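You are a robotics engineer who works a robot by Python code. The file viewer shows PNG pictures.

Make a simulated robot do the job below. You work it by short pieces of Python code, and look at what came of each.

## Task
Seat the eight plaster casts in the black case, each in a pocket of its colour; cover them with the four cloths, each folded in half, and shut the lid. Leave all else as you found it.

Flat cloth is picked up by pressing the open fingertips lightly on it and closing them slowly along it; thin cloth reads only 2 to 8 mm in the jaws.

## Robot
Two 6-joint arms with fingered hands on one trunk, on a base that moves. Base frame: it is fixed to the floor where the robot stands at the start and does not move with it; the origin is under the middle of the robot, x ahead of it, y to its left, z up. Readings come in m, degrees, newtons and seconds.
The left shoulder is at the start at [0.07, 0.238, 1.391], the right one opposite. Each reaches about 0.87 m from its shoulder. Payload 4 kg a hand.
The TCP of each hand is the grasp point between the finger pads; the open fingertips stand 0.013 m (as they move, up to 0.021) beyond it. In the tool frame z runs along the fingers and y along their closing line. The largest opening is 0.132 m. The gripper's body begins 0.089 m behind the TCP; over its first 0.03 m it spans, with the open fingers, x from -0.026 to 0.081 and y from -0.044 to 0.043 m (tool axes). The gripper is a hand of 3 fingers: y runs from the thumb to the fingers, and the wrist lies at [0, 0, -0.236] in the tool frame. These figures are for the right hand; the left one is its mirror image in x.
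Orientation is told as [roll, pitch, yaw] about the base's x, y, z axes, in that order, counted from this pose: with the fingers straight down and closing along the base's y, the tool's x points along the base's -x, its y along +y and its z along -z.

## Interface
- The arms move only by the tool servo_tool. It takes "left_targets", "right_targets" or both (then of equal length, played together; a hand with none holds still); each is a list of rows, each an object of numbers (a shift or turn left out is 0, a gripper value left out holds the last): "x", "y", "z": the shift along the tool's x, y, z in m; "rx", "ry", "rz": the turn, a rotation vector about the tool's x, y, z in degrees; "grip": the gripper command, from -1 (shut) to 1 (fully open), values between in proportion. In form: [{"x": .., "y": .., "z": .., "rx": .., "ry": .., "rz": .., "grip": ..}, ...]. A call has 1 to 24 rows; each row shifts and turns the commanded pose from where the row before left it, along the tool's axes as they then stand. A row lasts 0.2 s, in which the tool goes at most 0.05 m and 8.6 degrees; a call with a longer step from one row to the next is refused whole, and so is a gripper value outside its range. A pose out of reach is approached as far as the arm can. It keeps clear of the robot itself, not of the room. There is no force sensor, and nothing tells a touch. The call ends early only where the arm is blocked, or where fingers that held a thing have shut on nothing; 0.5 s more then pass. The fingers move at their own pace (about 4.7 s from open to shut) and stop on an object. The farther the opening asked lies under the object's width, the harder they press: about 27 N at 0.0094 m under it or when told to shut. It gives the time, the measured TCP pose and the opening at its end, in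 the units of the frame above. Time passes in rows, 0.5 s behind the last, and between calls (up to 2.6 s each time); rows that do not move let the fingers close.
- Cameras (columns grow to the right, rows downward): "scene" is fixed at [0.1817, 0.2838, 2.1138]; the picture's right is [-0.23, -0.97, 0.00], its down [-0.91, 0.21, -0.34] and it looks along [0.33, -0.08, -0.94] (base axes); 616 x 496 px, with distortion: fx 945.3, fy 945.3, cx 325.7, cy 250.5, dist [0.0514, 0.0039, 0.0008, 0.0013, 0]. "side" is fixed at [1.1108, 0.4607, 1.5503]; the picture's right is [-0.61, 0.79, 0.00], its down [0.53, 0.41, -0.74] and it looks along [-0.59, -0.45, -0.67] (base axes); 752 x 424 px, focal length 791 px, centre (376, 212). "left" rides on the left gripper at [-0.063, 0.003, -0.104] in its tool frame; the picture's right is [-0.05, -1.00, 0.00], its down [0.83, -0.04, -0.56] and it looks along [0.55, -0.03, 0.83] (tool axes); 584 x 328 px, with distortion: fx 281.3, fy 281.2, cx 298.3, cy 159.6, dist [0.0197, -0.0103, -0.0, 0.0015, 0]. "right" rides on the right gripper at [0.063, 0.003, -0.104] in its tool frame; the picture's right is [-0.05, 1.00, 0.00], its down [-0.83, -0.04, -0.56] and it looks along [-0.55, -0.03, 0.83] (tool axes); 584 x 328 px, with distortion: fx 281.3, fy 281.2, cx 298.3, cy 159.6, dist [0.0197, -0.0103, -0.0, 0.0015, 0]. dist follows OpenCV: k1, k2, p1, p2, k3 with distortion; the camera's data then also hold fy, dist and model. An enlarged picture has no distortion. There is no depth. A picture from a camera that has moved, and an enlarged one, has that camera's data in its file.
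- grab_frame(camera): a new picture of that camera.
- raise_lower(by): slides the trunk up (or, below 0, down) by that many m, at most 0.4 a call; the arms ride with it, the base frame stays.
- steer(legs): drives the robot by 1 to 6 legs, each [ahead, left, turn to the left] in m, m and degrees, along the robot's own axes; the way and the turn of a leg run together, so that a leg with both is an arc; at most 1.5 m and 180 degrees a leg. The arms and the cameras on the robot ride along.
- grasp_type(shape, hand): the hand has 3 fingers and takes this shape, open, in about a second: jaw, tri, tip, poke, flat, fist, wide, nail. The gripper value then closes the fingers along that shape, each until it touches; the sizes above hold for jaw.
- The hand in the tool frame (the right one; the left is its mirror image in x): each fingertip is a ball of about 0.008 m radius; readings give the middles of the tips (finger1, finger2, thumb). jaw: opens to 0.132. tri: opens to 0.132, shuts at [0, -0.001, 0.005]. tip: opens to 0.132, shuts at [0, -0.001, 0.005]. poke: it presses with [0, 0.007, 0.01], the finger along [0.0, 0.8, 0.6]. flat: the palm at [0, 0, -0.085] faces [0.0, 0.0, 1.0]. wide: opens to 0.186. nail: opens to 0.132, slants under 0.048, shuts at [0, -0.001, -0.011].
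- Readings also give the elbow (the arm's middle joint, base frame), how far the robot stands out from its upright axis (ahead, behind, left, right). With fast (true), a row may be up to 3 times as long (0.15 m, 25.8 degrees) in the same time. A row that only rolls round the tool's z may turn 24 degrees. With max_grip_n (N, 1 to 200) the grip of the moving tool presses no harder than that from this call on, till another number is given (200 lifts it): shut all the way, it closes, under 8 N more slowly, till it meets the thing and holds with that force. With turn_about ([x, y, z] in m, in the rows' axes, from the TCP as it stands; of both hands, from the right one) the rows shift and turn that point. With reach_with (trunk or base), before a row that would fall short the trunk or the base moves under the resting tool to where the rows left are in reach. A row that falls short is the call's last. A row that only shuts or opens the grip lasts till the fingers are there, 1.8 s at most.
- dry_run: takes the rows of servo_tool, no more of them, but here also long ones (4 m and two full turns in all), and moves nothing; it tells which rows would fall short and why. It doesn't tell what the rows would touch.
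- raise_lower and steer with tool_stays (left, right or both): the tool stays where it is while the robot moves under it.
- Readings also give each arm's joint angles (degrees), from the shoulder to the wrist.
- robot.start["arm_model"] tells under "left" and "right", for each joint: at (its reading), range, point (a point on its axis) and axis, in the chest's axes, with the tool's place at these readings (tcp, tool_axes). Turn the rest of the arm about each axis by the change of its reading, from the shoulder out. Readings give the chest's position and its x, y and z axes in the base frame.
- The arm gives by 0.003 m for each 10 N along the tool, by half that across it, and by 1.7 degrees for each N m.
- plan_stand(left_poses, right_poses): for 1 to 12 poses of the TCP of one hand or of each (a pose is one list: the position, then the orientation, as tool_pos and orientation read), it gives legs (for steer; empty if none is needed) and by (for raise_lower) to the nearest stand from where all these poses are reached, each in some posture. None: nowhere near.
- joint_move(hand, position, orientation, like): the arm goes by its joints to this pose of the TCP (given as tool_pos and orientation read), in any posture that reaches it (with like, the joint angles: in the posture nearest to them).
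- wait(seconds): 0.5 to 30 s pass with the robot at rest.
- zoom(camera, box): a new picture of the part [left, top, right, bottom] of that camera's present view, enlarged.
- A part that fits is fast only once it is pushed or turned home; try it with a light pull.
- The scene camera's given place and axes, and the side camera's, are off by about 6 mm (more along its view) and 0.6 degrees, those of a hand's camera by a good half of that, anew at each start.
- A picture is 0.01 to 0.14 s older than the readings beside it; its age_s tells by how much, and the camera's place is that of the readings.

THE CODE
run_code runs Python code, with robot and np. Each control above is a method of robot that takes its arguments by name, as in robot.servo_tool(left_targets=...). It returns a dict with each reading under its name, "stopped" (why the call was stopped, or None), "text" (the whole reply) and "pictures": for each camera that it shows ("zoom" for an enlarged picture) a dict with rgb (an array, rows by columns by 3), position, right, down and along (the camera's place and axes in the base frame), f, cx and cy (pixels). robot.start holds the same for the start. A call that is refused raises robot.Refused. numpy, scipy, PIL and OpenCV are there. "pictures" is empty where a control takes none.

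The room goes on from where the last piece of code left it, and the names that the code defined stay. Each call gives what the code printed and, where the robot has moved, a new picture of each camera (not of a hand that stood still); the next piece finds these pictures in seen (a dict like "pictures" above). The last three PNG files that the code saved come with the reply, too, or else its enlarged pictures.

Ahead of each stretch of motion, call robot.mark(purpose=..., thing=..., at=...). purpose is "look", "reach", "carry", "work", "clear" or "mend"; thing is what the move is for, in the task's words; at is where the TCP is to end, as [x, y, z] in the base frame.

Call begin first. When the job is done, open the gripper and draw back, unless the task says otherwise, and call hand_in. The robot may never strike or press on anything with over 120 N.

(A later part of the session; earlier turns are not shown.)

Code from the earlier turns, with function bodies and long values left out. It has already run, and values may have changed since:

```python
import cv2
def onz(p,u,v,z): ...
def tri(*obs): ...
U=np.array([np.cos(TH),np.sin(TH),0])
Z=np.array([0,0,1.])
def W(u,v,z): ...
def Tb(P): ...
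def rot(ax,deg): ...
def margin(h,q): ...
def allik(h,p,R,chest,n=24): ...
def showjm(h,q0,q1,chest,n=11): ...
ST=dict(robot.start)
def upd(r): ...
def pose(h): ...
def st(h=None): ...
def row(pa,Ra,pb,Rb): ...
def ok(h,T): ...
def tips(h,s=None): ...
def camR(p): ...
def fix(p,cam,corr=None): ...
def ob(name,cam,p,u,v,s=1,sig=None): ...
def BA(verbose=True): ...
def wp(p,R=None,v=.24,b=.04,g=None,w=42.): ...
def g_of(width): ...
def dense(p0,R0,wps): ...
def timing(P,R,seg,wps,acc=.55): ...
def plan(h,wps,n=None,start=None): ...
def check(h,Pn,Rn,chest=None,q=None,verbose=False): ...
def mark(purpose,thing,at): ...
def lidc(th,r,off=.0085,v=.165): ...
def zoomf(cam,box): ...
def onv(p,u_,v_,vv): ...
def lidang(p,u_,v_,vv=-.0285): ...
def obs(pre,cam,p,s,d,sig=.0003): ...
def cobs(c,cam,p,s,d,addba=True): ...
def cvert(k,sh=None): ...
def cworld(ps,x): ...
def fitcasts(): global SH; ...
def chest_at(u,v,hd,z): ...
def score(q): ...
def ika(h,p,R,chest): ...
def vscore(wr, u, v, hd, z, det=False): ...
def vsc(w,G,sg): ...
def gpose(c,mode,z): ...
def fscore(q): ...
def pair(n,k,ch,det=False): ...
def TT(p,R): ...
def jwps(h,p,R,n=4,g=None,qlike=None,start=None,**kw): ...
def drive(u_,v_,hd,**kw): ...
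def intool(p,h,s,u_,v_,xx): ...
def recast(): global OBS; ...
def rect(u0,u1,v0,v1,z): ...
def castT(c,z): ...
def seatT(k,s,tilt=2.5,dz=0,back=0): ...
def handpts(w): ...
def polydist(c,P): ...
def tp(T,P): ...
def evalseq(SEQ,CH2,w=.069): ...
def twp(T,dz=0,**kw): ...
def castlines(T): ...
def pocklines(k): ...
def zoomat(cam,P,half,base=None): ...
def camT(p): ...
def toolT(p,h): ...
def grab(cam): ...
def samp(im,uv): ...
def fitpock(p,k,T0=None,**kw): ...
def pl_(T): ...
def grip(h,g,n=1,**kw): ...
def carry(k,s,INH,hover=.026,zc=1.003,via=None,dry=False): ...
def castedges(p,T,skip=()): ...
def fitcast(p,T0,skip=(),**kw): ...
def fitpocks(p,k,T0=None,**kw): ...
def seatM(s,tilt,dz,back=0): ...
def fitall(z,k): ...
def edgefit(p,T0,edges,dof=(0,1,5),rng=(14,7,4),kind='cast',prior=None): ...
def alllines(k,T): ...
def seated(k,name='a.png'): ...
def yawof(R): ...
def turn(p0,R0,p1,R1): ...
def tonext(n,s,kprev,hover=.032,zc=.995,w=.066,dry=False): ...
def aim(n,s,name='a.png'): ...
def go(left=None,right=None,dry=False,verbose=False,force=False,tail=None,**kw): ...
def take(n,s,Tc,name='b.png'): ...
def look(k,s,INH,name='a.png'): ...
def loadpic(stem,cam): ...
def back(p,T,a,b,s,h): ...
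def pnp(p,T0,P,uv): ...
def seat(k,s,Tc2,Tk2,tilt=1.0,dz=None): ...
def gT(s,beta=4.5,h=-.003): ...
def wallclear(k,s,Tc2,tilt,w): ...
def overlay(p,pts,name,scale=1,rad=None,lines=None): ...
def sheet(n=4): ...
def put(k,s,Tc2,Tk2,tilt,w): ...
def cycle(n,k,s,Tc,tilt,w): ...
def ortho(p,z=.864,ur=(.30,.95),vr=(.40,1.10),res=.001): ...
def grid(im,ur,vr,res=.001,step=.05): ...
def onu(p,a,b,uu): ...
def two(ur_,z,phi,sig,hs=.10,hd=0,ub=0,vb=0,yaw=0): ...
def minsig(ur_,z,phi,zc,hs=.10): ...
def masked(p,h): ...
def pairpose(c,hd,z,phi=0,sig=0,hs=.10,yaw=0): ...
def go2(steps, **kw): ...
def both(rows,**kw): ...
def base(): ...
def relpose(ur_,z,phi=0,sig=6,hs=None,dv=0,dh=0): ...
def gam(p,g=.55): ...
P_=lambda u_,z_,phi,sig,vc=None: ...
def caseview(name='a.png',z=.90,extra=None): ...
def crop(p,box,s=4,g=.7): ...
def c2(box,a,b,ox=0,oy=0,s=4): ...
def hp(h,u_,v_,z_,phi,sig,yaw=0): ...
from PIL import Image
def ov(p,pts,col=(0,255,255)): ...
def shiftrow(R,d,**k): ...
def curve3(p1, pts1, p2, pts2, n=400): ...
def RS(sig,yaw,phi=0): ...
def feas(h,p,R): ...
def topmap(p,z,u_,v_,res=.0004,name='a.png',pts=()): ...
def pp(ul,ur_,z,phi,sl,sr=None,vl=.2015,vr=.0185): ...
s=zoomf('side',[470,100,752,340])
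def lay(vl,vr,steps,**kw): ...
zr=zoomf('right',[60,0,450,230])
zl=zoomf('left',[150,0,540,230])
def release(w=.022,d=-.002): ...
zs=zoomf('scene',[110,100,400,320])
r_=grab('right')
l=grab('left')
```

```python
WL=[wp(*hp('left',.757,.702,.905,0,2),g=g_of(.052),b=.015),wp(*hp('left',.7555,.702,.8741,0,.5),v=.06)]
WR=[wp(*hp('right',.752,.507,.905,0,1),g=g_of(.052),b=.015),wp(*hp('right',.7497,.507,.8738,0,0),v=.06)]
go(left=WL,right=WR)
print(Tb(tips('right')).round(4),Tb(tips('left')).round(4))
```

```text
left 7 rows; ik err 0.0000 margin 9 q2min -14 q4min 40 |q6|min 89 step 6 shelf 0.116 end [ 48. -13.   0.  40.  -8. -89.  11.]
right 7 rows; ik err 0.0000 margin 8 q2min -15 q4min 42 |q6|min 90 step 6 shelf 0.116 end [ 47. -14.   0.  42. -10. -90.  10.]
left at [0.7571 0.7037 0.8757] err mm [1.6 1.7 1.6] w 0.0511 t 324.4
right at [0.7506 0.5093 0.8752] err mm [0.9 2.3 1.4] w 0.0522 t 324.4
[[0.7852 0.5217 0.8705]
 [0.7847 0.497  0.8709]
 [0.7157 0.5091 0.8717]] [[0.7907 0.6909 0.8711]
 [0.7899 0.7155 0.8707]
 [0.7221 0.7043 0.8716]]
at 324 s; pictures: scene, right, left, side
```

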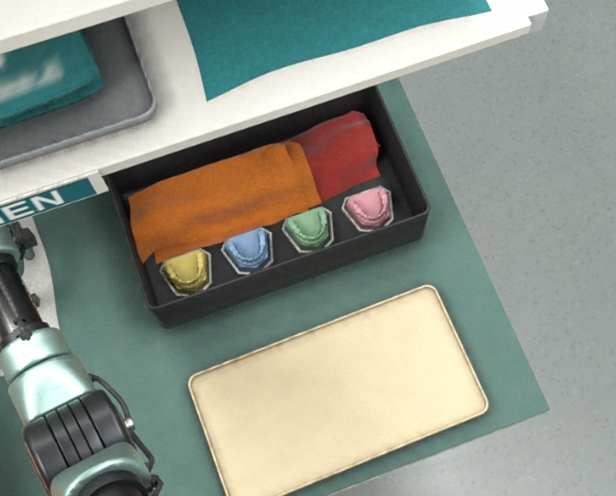

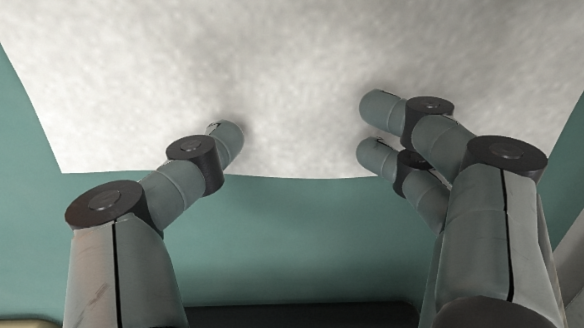

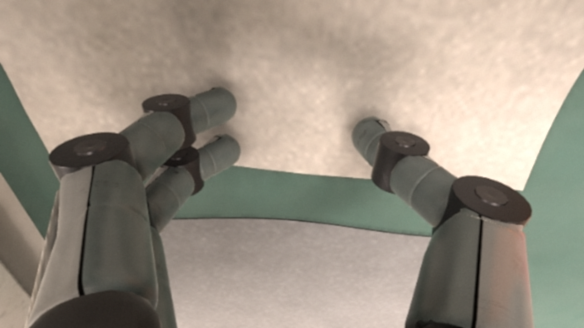

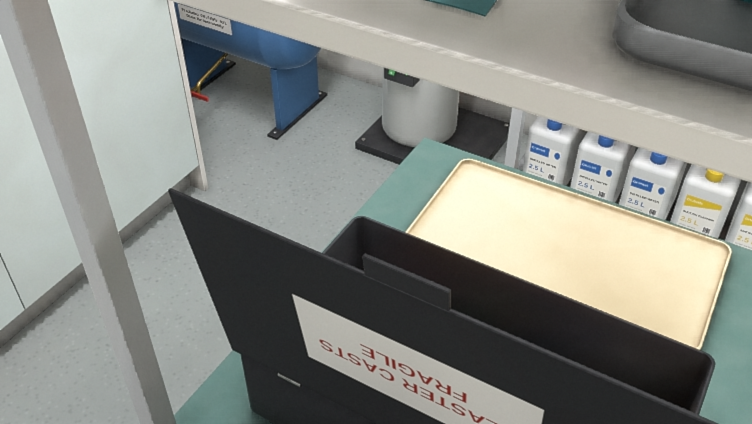

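```python
mark('work','white cloth',W(.753,.606,.876))
r=upd(robot.servo_tool(left_targets=[dict(z=.0002)]+[dict(grip=-1.)]*3,right_targets=[dict(z=.0004)]+[dict(grip=-1.)]*3));print(r['stopped'],ST['left_fingertips'],ST['right_fingertips'],ST['left_gripper_width'],ST['right_gripper_width'],ST['t'])
zr=zoomf('right',[150,20,470,240]);zl=zoomf('left',[130,20,450,240]);Image.fromarray(np.vstack([gam(zl,1.2)['rgb'],gam(zr,1.2)['rgb']])).save('a.png');st()
```

```text
None [[-0.0123, 0.0091, 0.0045], [0.0119, 0.0078, 0.0054], [0.0003, -0.0055, 0.0036]] [[0.0117, 0.0076, 0.0052], [-0.0121, 0.0087, 0.0039], [0.0002, -0.0057, 0.0029]] 0.0 0.0 328.0
left T [0.7573 0.7028 0.8757] ori [0.2, -0.7, -82.9] w 0.0 q [47.4, -13.8, 0.0, 42.0, -8.7, -89.8, 10.5]
right T [0.7517 0.5107 0.8767] ori [0.2, 0.0, -82.7] w 0.0 q [46.3, -14.5, 0.0, 43.9, -10.0, -90.8, 9.9]
t 328.0 base [0.0452, 0.6191, 6.8] chest [0.0497, 0.6211, 1.3303]
at 328 s; pictures: scene, right, left, side, a.png
```

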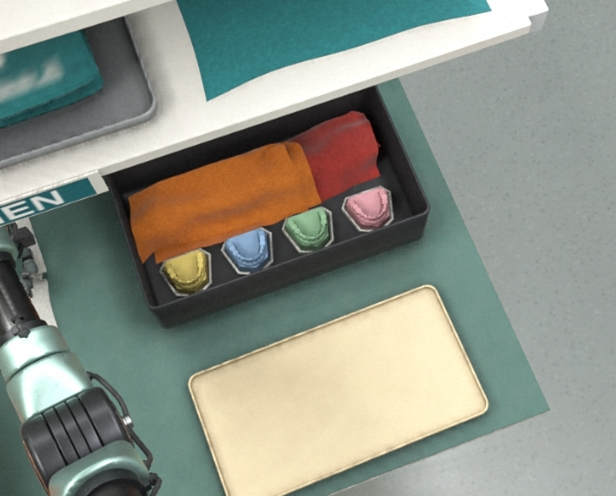

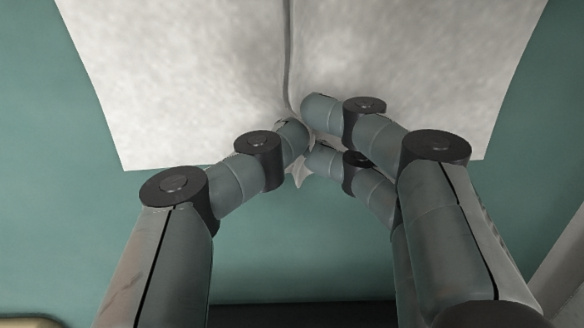

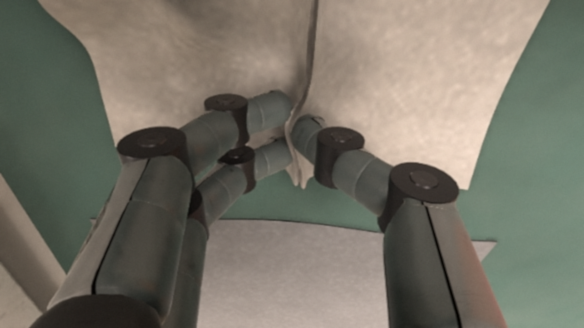

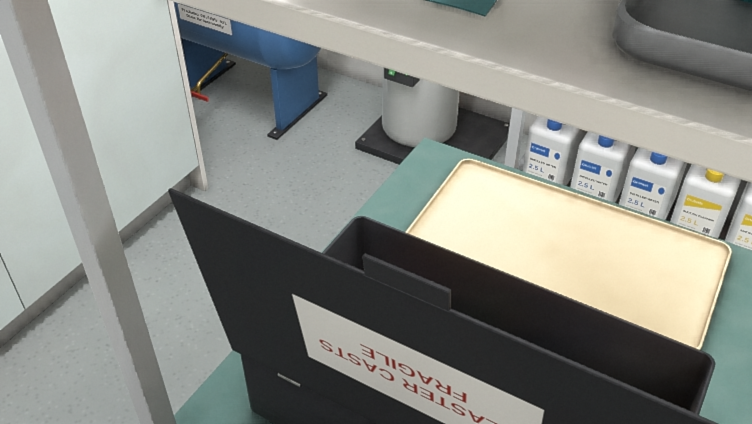

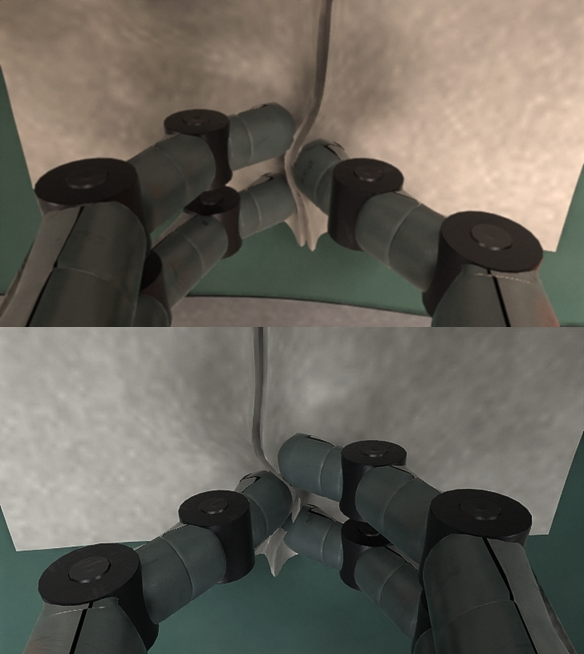

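```python
mark('carry','white cloth',W(.722,.11,.932))
HS=.096
go2([(dict(left=hp('left',.755,.7028,.91,0,1.5),right=hp('right',.751,.5107,.91,0,1)),dict(v=.08)),(relpose(.62,1.004,2,5),dict(v=.14))])
print(ST['left_fingertips'],ST['right_fingertips'],ST['left_gripper_width'],ST['right_gripper_width'])
zr=zoomf('right',[150,0,470,220]);zl=zoomf('left',[130,0,450,220]);Image.fromarray(np.vstack([gam(zl,1.1)['rgb'],gam(zr,1.1)['rgb']])).save('a.png')
```

```text
left 7 rows; ik err 0.0000 margin 4 q2min -15 q4min 43 |q6|min 91 step 6 shelf 0.116 end [  46.  -15.    0.   68.   -6. -111.    8.]
right 7 rows; ik err 0.0000 margin 3 q2min -15 q4min 44 |q6|min 92 step 6 shelf 0.116 end [  46.  -15.    0.   68.   -6. -112.    8.]
left at [0.7417 0.6996 1.0013] err mm [-1.4 -0.7 -2.7] w 0.0 t 329.8
right at [0.74   0.5082 1.0001] err mm [-1.7 -0.1 -3.9] w 0.0 t 329.8
[[-0.0123, 0.0091, 0.0045], [0.0121, 0.0068, 0.0052], [-0.0003, -0.0065, 0.0024]] [[0.0117, 0.0076, 0.0052], [-0.0121, 0.0087, 0.0039], [-0.0002, -0.0045, 0.0029]] 0.0 0.0
at 330 s; pictures: scene, right, left, side, a.png
```

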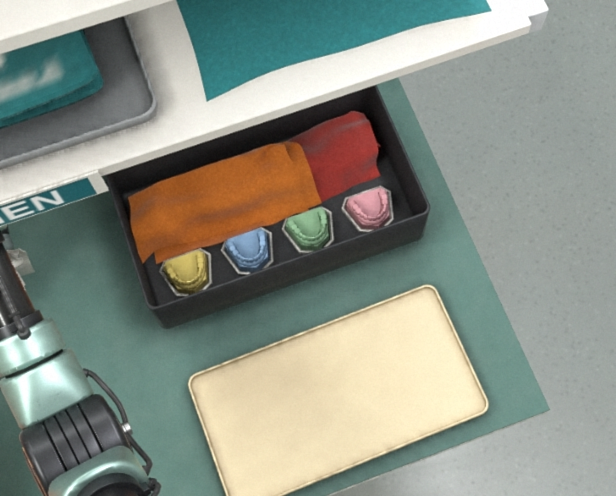

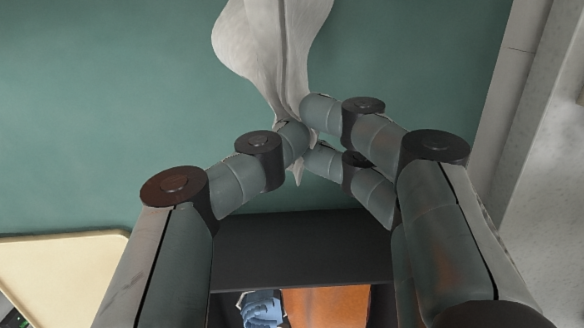

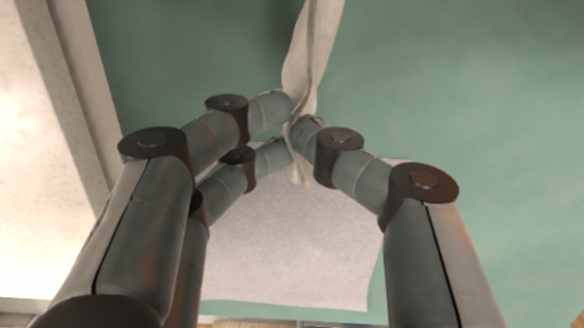

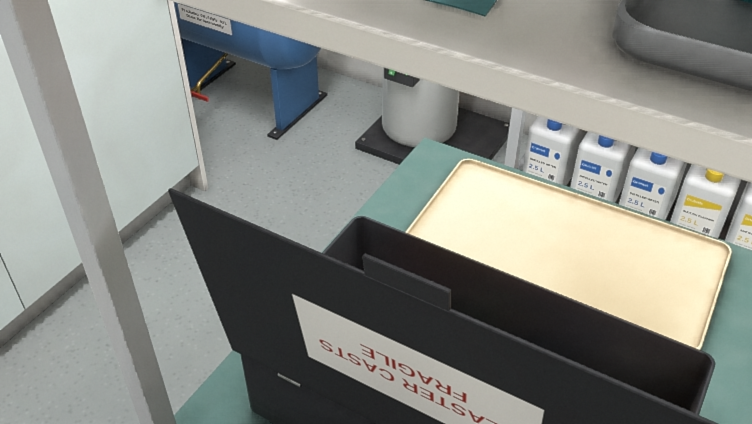

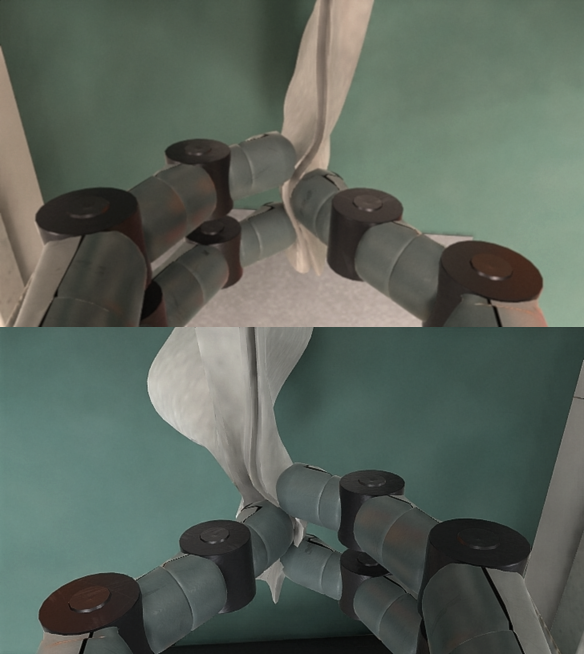

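```python
def drives(pts,hd=0):
    x,y,h0=ST['robot x, y, heading'];p=np.array([x,y,0.]);legs=[]
    for i,(u_,v_) in enumerate(pts):
        q=W(u_,v_,0);t=np.radians(hd+7.2-h0);d=rot(Z,-h0)@(q-p)
        M=np.eye(2) if abs(t)<1e-4 else np.array([[np.sin(t),np.cos(t)-1],[1-np.cos(t),np.sin(t)]])/t
        a=np.linalg.solve(M,d[:2]);legs.append([round(float(a[0]),4),round(float(a[1]),4),round(float(np.degrees(t)),2)]);p=q;h0=hd+7.2
    r=upd(robot.steer(legs=legs));print(legs,r['stopped'],np.round(base(),4),ST['t']);return r
drives([(-.065,.53),(-.09,.11)]);st();print(ST['left_fingertips'],ST['right_fingertips'])
zs=zoomf('scene',[230,210,500,420]);s=zoomf('side',[400,70,700,320])
Image.fromarray(gam(zs,1.)['rgb']).save('a.png');Image.fromarray(gam(s,1.)['rgb']).save('b.png')
```

```text
[[-0.1872, -0.0792, 0.4], [-0.025, -0.42, 0.0]] None [-0.0944  0.119  -0.6   ] 335.4
left T [0.525  0.2048 1.0008] ori [1.6, -5.3, -83.2] w 0.0 q [45.1, -15.3, 0.0, 69.1, -6.5, -112.2, 8.3]
right T [0.5228 0.0137 0.9998] ori [1.6, 5.1, -83.1] w 0.0 q [44.8, -15.0, 0.0, 69.4, -6.3, -112.3, 7.8]
t 335.4 base [-0.1086, 0.1062, 6.6] chest [-0.1026, 0.1043, 1.3303]
[[-0.0123, 0.0091, 0.0045], [0.0121, 0.0068, 0.0052], [-0.0003, -0.0065, 0.0024]] [[0.0117, 0.0076, 0.0052], [-0.0121, 0.0087, 0.0039], [-0.0002, -0.0045, 0.0029]]
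at 336 s; pictures: scene, right, left, side, a.png, b.png
```

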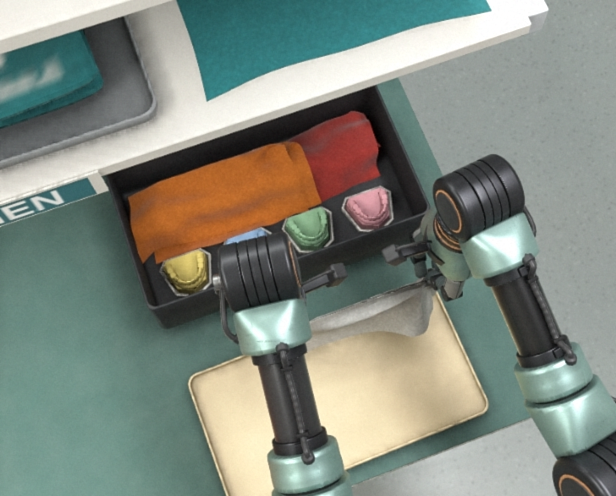

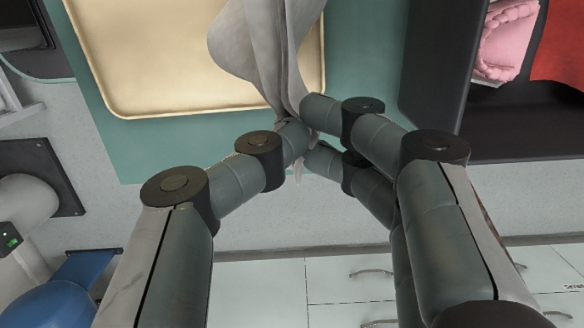

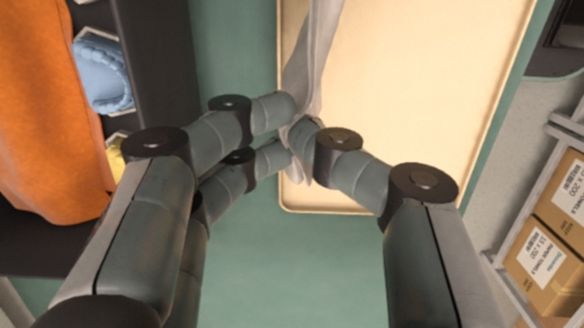

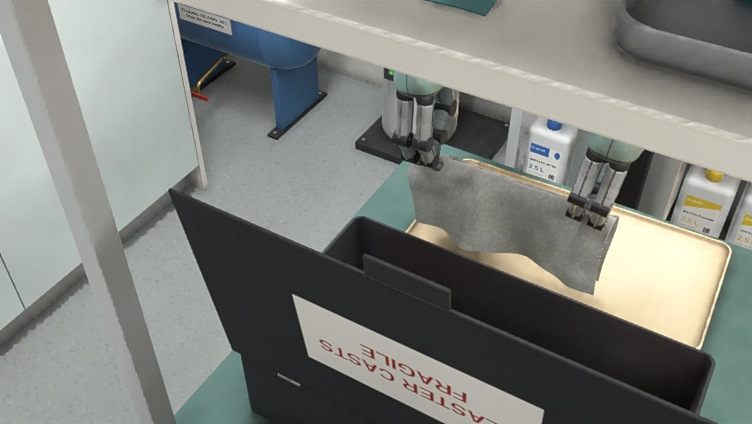

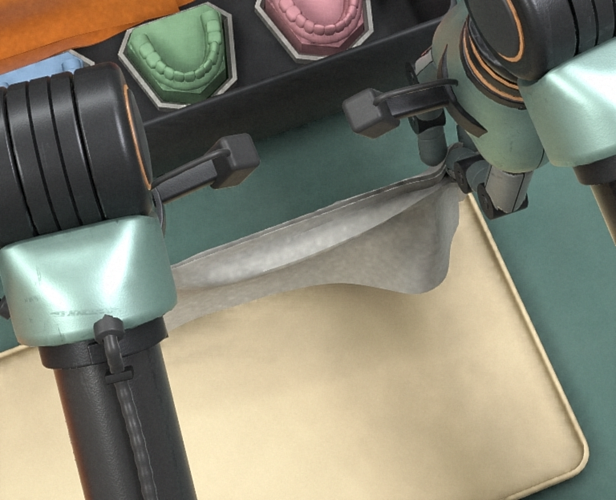

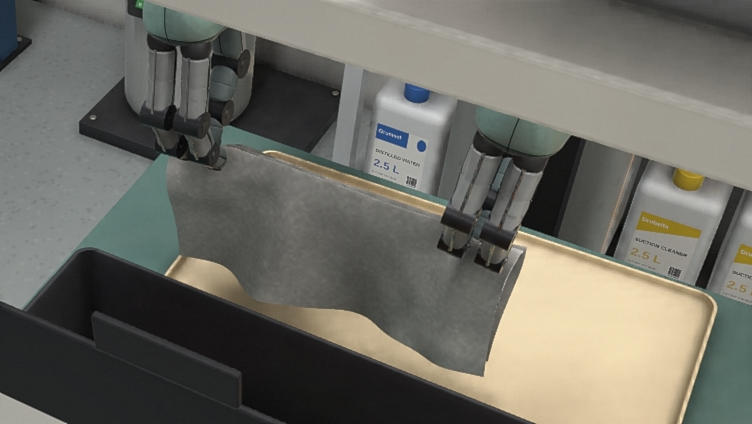

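```python
for n,x,y in[('far R',180,255),('far L',485,376),('near L',490,352),('top R',166,165),('top L',525,248)]:
    print(n,[onu(s,x,y,u_).round(3).tolist() for u_ in(.51,.525,.54)])
r_=grab('right');sc=grab('scene')
print('flute',curve3(r_,[(207,40),(222,68),(250,80),(265,95)],zs,[(330,284),(380,288),(420,294),(442,283),(450,255),(458,215)]).round(3))
```

```text
far R [[0.51, -0.009, 0.876], [0.525, -0.001, 0.892], [0.54, 0.006, 0.907]]
far L [[0.51, 0.224, 0.873], [0.525, 0.226, 0.889], [0.54, 0.228, 0.905]]
near L [[0.51, 0.223, 0.896], [0.525, 0.225, 0.912], [0.54, 0.227, 0.927]]
top R [[0.51, -0.023, 0.956], [0.525, -0.015, 0.97], [0.54, -0.007, 0.983]]
top L [[0.51, 0.227, 0.992], [0.525, 0.229, 1.005], [0.54, 0.231, 1.018]]
flute [[0.473 0.05  0.943 0.   ]
 [0.481 0.036 0.95  0.   ]
 [0.494 0.026 0.94  0.   ]
 [0.503 0.02  0.954 0.   ]]
at 337 s; pictures: none, as the robot has not moved
```

```python
drive(.038,.1135,0);st()
lay(.2055,.0145,[(.69,.968,.968,0,2,.08),(.722,.936,.934,8,1,.07)])
print(ST['left_fingertips'],ST['right_fingertips'])
zs=zoomf('scene',[200,140,440,320]);zr=zoomf('right',[60,0,450,230]);zl=zoomf('left',[150,0,540,230])
Image.fromarray(gam(zs,.8)['rgb']).save('a.png');Image.fromarray(np.vstack([gam(zl,.8)['rgb'],gam(zr,.8)['rgb']])).save('b.png')
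```

```text
leg [0.1325, -0.0048, 0.6] now [0.0355 0.1062] -0.3 t 338.6
left T [0.6557 0.2024 1.0006] ori [1.6, -5.1, -82.6] w 0.0 q [45.1, -15.4, 0.0, 69.0, -6.6, -112.1, 8.4]
right T [0.655  0.0131 0.9993] ori [1.6, 5.2, -82.6] w 0.0 q [44.8, -15.2, 0.0, 69.3, -6.5, -112.2, 7.9]
t 338.6 base [0.0219, 0.1098, 6.9] chest [0.0287, 0.1127, 1.3303]
left 7 rows; ik err 0.0000 margin 6 q2min -15 q4min 40 |q6|min 87 step 6 shelf 0.128 end [ 54. -13.   0.  40.  -8. -87.  10.]
right 7 rows; ik err 0.0000 margin 6 q2min -15 q4min 39 |q6|min 86 step 7 shelf 0.129 end [ 54. -14.   0.  39.  -9. -86.  11.]
left at [0.722  0.2045 0.9358] err mm [ 0.  -1.  -0.2] w 0.0 t 340.7
right at [0.722  0.0158 0.934 ] err mm [-0.   1.3  0. ] w 0.0 t 340.7
[[-0.0118, 0.0073, 0.0049], [0.0121, 0.0068, 0.0052], [-0.0002, -0.0051, 0.003]] [[0.0117, 0.0076, 0.0052], [-0.0121, 0.0087, 0.0039], [-0.0002, -0.0045, 0.0029]]
at 341 s; pictures: scene, right, left, side, a.png, b.png
```

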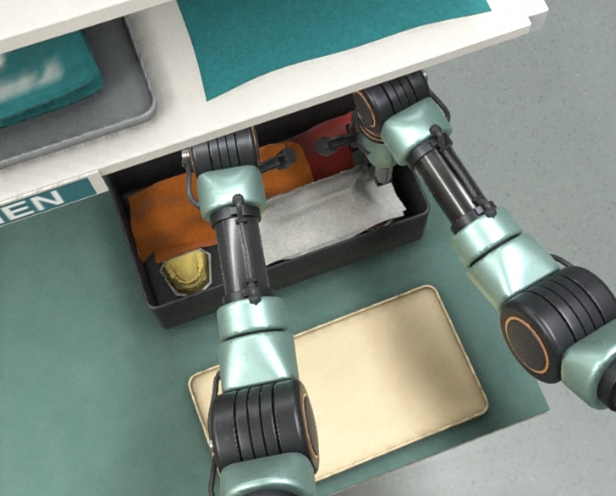

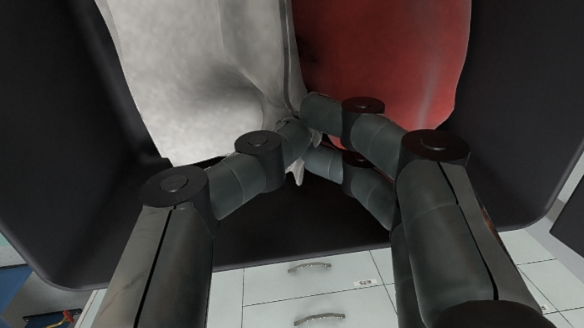

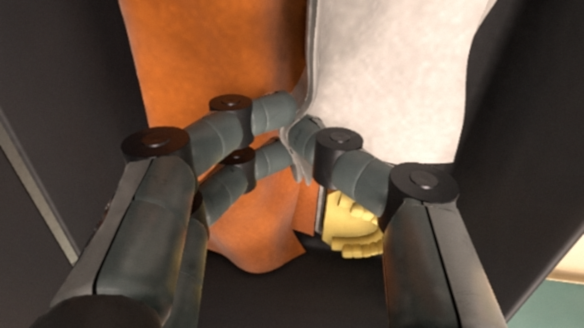

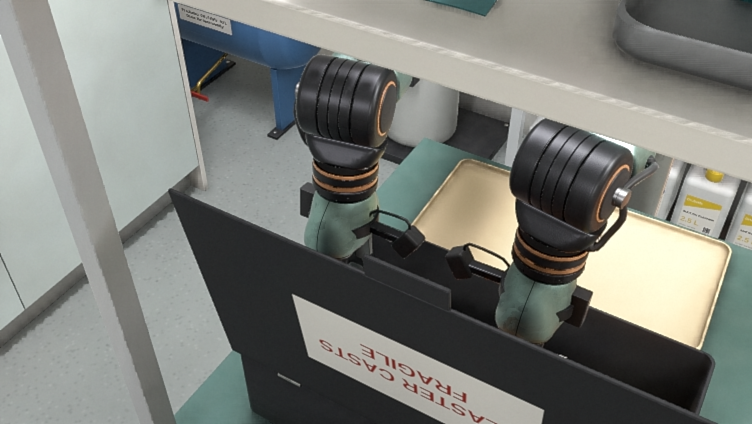

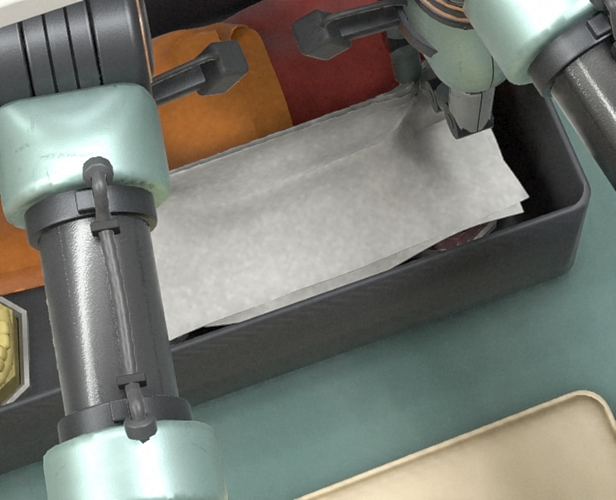

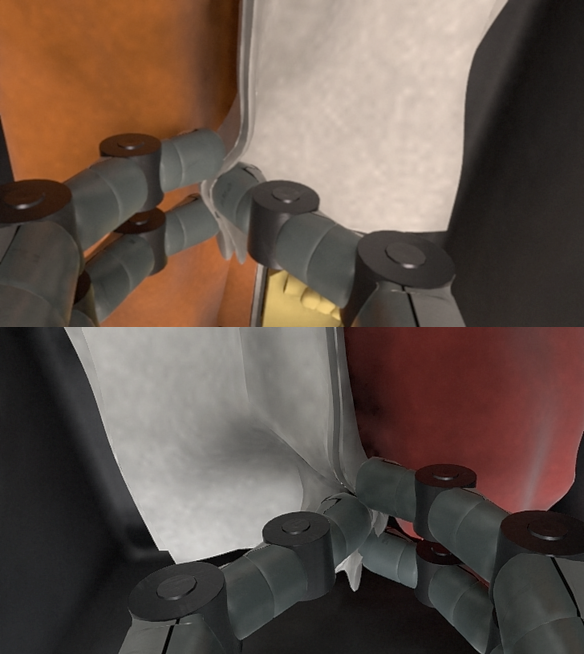

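```python
for z_ in(.90,.91): print(z_,[Tb(onz(zs,x,y,z_))[:2].round(3).tolist() for x,y in[(528,198),(523,212),(470,228),(400,262),(300,300),(215,326),(168,340)]])
print([Tb(onz(zr,x,y-327,.905))[:2].round(3).tolist() for x,y in[(70,335),(115,455),(155,548),(175,562),(250,550)]])
print([Tb(onz(zl,x,y,.905))[:2].round(3).tolist() for x,y in[(505,5),(470,70),(463,170),(446,232)]])
```

```text
0.9 [[0.65, -0.01], [0.644, -0.005], [0.645, 0.025], [0.641, 0.067], [0.64, 0.125], [0.642, 0.172], [0.643, 0.198]]
0.91 [[0.647, -0.008], [0.64, -0.003], [0.642, 0.027], [0.637, 0.069], [0.636, 0.126], [0.638, 0.173], [0.64, 0.198]]
[[0.646, 0.07], [0.646, 0.035], [0.647, -0.002], [0.653, -0.009], [0.682, -0.007]]
[[0.649, 0.148], [0.652, 0.166], [0.642, 0.199], [0.64, 0.224]]
at 341 s; pictures: none, as the robot has not moved
```

```python
lay(.2045,.0158,[(.709,.931,.930,4,1,.04)])
zs=zoomf('scene',[200,140,440,320]);zr=zoomf('right',[60,0,450,230]);zl=zoomf('left',[150,0,540,230])
Image.fromarray(gam(zs,.8)['rgb']).save('a.png');Image.fromarray(np.vstack([gam(zl,.8)['rgb'],gam(zr,.8)['rgb']])).save('b.png')
```

```text
left 2 rows; ik err 0.0000 margin 10 q2min -13 q4min 37 |q6|min 88 step 1 shelf 0.187 end [ 56. -13.   0.  37.  -7. -89.  11.]
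right 2 rows; ik err 0.0000 margin 9 q2min -14 q4min 36 |q6|min 87 step 1 shelf 0.188 end [ 56. -14.   0.  36.  -8. -89.  11.]
left at [0.709  0.2044 0.9307] err mm [ 0.  -0.1 -0.3] w 0.0 t 341.5
right at [0.7097 0.0159 0.9298] err mm [ 0.7  0.1 -0.2] w 0.0 t 341.5
at 342 s; pictures: scene, right, left, side, a.png, b.png
```

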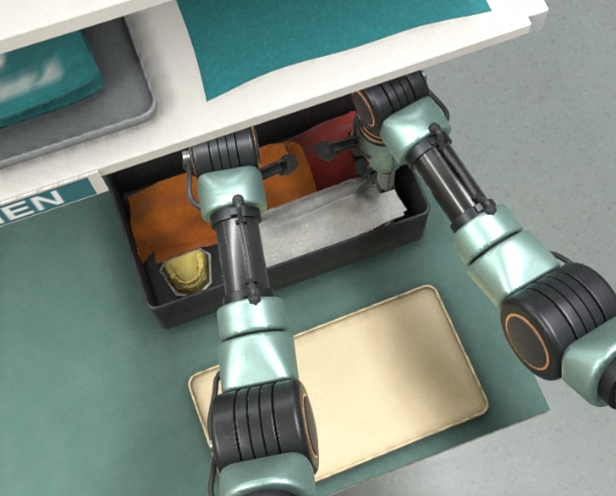

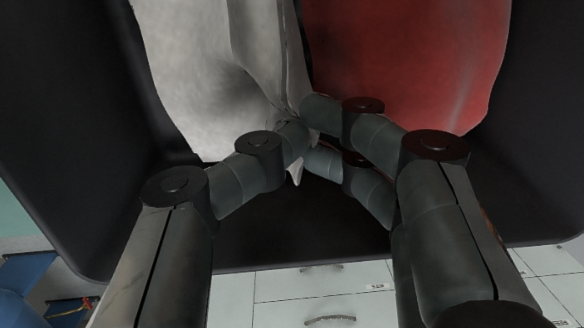

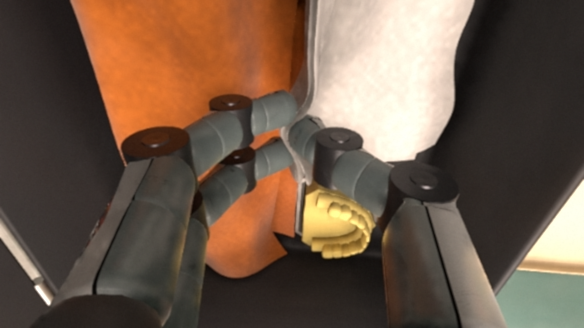

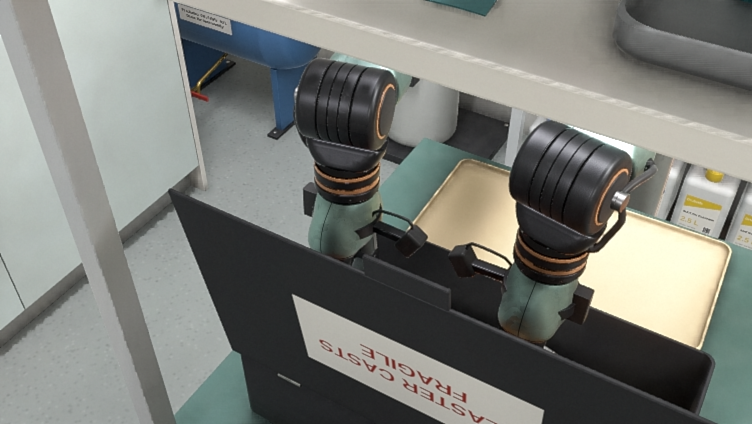

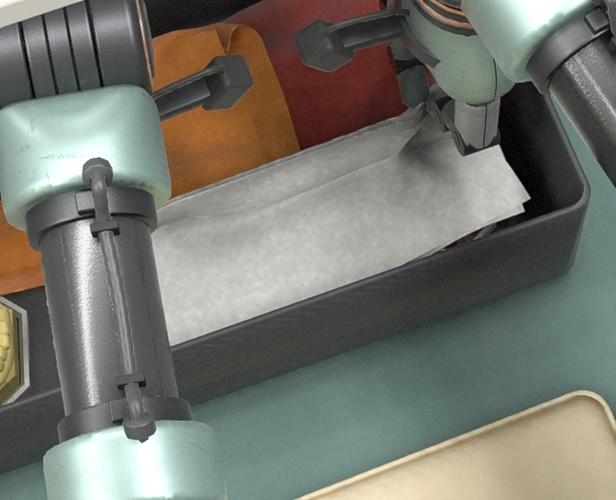

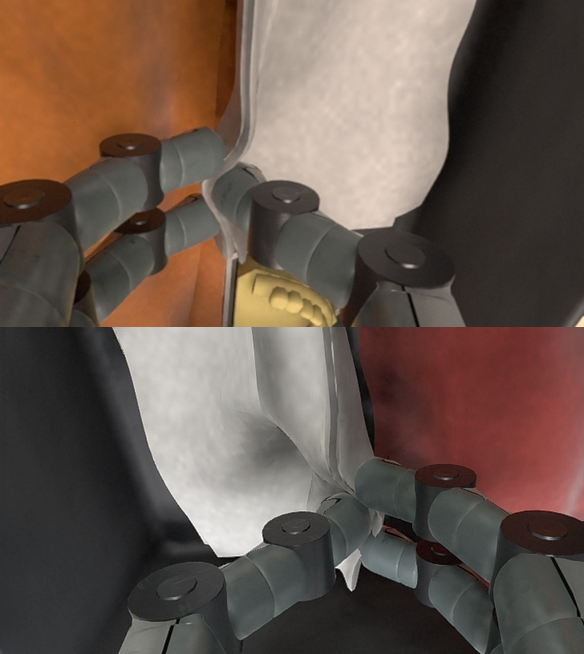

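```python
mark('clear','white cloth',W(.695,.11,1.02))
release(.024,.001)
go2([(pp(.714,.714,.975,5,3,3,vl=.2045,vr=.0158),dict(v=.12,g=g_of(.04))),(pp(.695,.695,1.02,8,5,5,vl=.205,vr=.011),dict(g=g_of(.052)))])
zs=zoomf('scene',[200,140,440,320]);l=grab('left');r_=grab('right')
Image.fromarray(gam(zs,.8)['rgb']).save('a.png');Image.fromarray(np.vstack([cv2.resize(gam(x,.8)['rgb'],None,fx=2,fy=2) for x in(l,r_)])).save('b.png')
```

```text
None 0.0241 0.0241
left 5 rows; ik err 0.0000 margin 9 q2min -14 q4min 39 |q6|min 91 step 9 shelf 0.102 end [  50.  -14.    0.   64.   -6. -105.    8.]
right 5 rows; ik err 0.0000 margin 9 q2min -14 q4min 38 |q6|min 90 step 9 shelf 0.102 end [  50.  -14.    0.   64.   -6. -105.    8.]
left at [0.6941 0.2055 1.0194] err mm [-0.9  0.5 -0.6] w 0.0514 t 345.0
right at [0.6947 0.0109 1.0208] err mm [-0.3 -0.1  0.8] w 0.0511 t 345.0
at 345 s; pictures: scene, right, left, side, a.png, b.png
```

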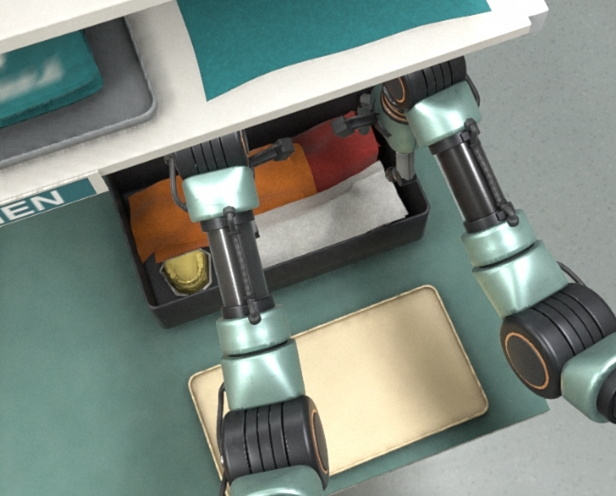

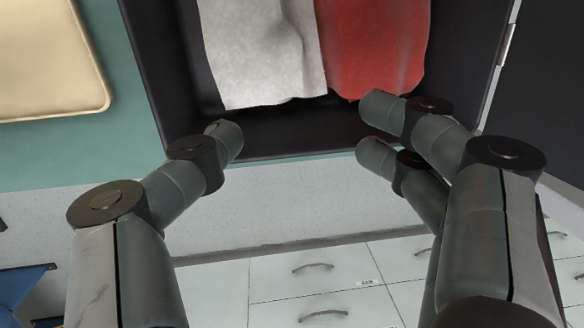

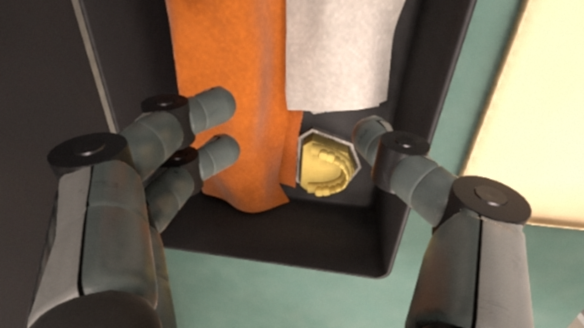

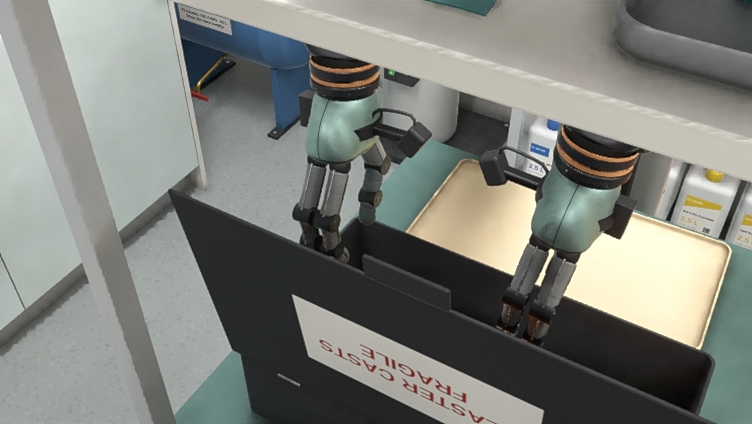

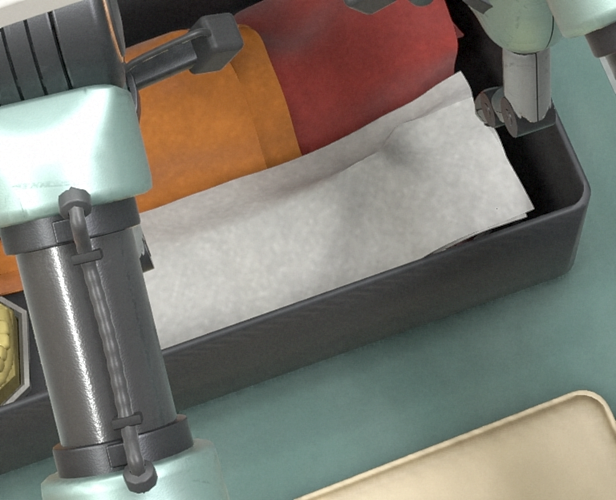

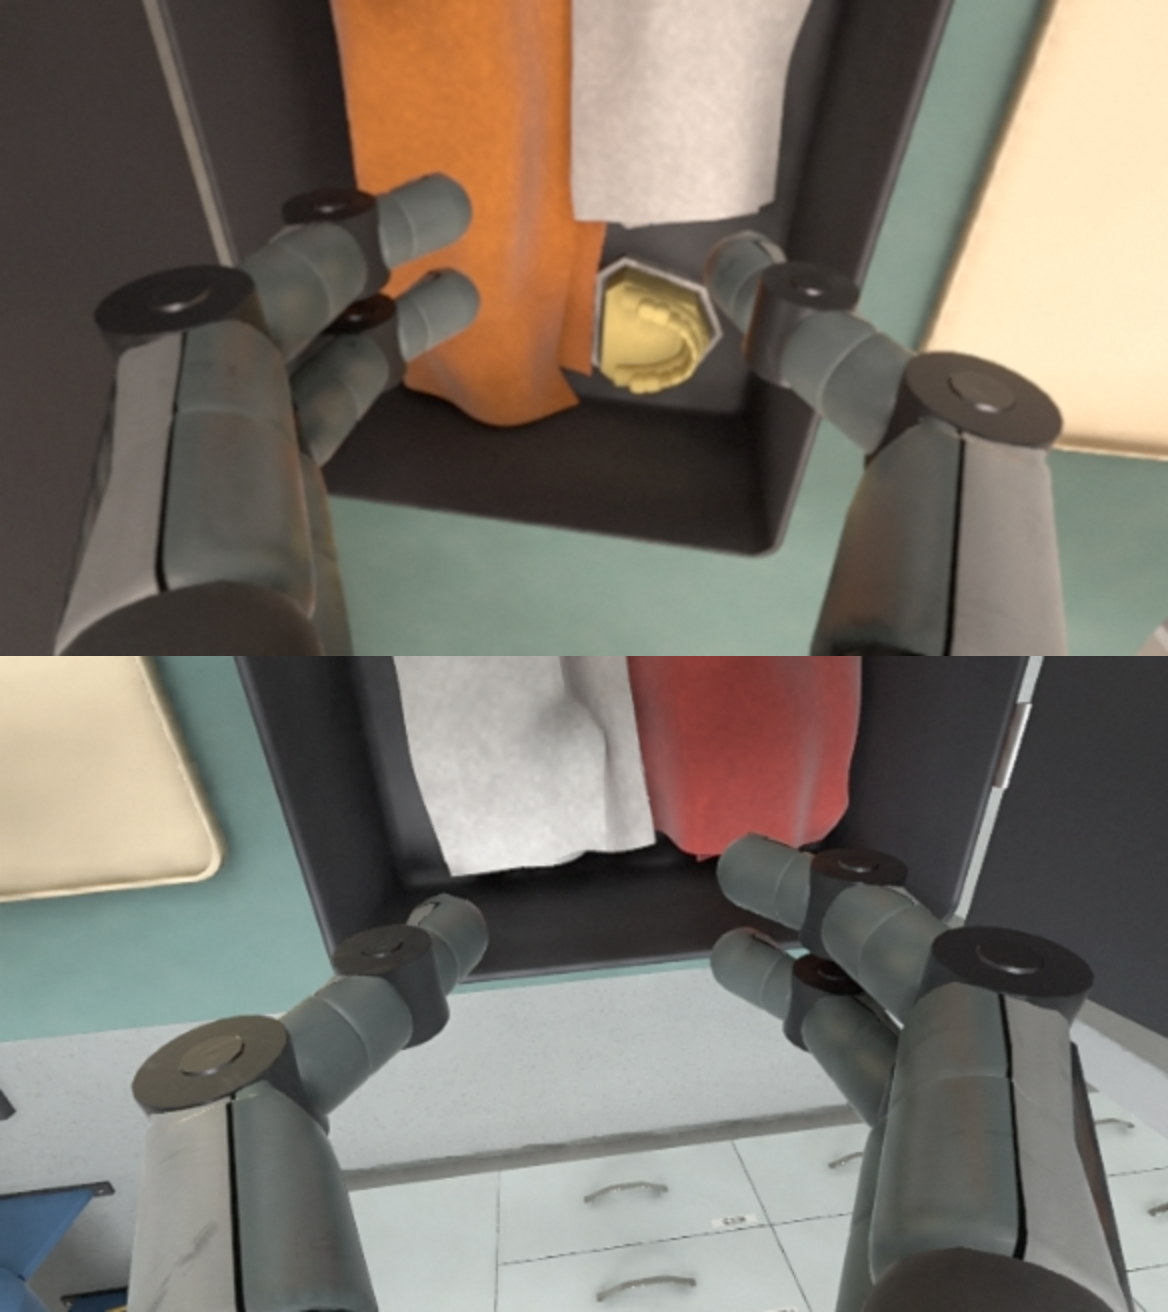

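```python
zr=zoomf('right',[200,10,370,125]);zl=zoomf('left',[260,20,420,125])
Image.fromarray(np.vstack([gam(zl,1.3)['rgb'],gam(zr,1.3)['rgb']])).save('a.png')
topmap(r_,.903,(.60,.84),(-.04,.10),name='b.png',res=.0003);topmap(l,.903,(.60,.84),(.13,.36),name='c.png',res=.0003)
o=tri((r_,327,94),(zs,460,71));print('crease R',Tb(o[0]).round(3),o[1])
o=tri((r_,225.5,110),(zs,534,208));print('corner R',Tb(o[0]).round(3),o[1])
```

```text
crease R [ 0.73  -0.003  0.91 ] [0.0009, 0.0009]
corner R [ 0.645 -0.013  0.898] [0.001, 0.001]
at 345 s; pictures: a.png, b.png, c.png
```

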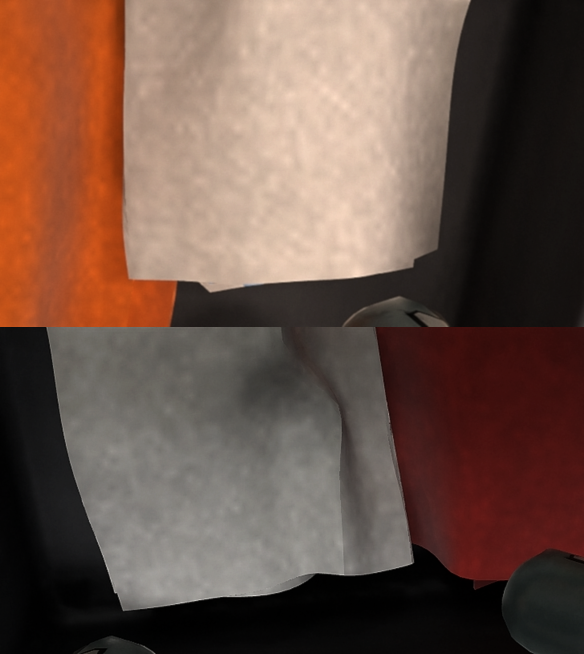

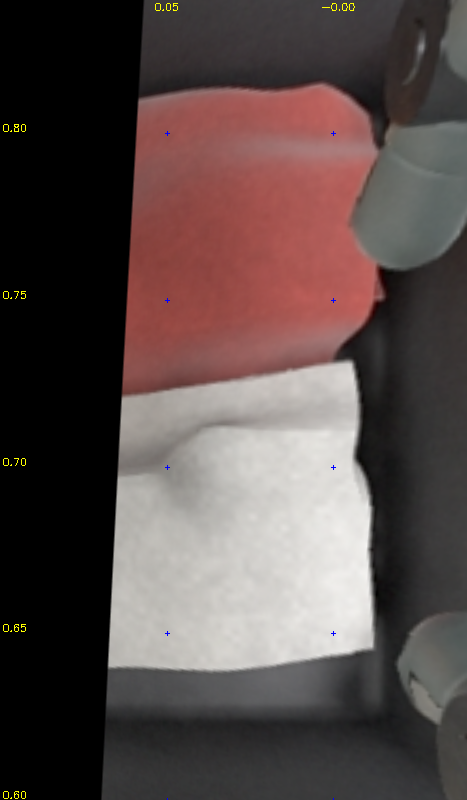

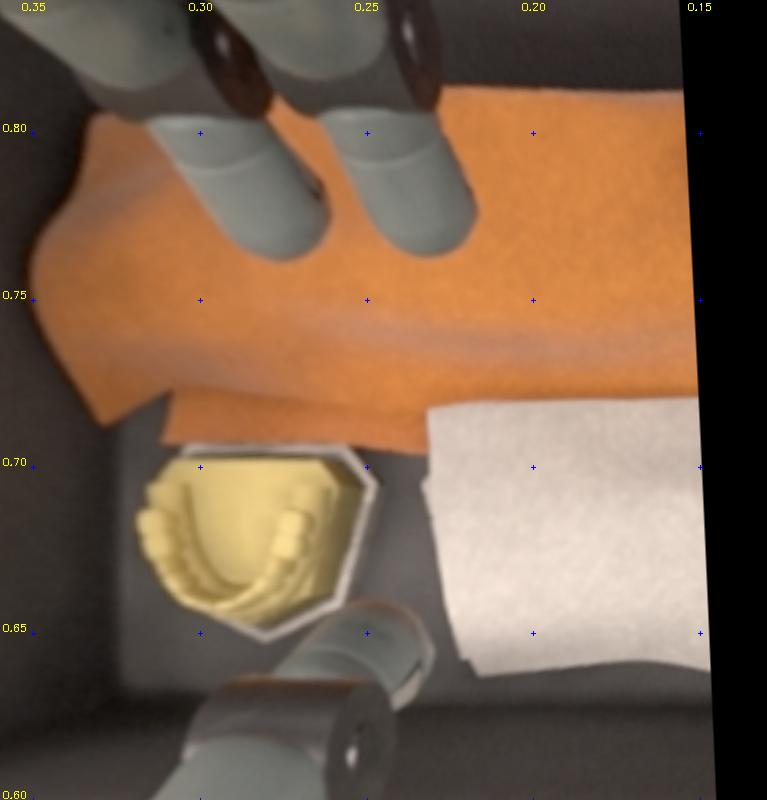

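```python
mark('mend','white cloth',W(.718,.121,.921))
go2([(pp(.718,.718,.945,10,2,2,vl=.209,vr=.030),dict(v=.15,g=g_of(.04),b=.012)),(pp(.718,.718,.9210,10,1,1,vl=.209,vr=.030),dict(v=.05))])
print(Tb(tips('right')).round(4),Tb(tips('left')).round(4))
zs=zoomf('scene',[200,140,440,320]);zr=zoomf('right',[100,0,450,230]);zl=zoomf('left',[150,0,500,230])
Image.fromarray(gam(zs,.9)['rgb']).save('a.png');Image.fromarray(np.vstack([gam(zl,.9)['rgb'],gam(zr,.9)['rgb']])).save('b.png')
```

```text
left 6 rows; ik err 0.0000 margin 9 q2min -14 q4min 45 |q6|min 86 step 6 shelf 0.118 end [ 50. -13.   0.  45.  -9. -86.   9.]
right 6 rows; ik err 0.0000 margin 7 q2min -16 q4min 42 |q6|min 84 step 6 shelf 0.116 end [ 51. -16.   0.  42. -11. -84.  12.]
left at [0.7179 0.2082 0.9211] err mm [-0.1 -0.8  0.1] w 0.0392 t 346.6
right at [0.7183 0.0303 0.9209] err mm [ 0.3  0.3 -0.1] w 0.04 t 346.6
[[0.7466 0.0427 0.922 ]
 [0.7474 0.018  0.921 ]
 [0.6903 0.0302 0.9117]] [[0.7468 0.1961 0.9212]
 [0.7458 0.2203 0.9206]
 [0.6898 0.2082 0.9117]]
at 347 s; pictures: scene, right, left, side, a.png, b.png
```

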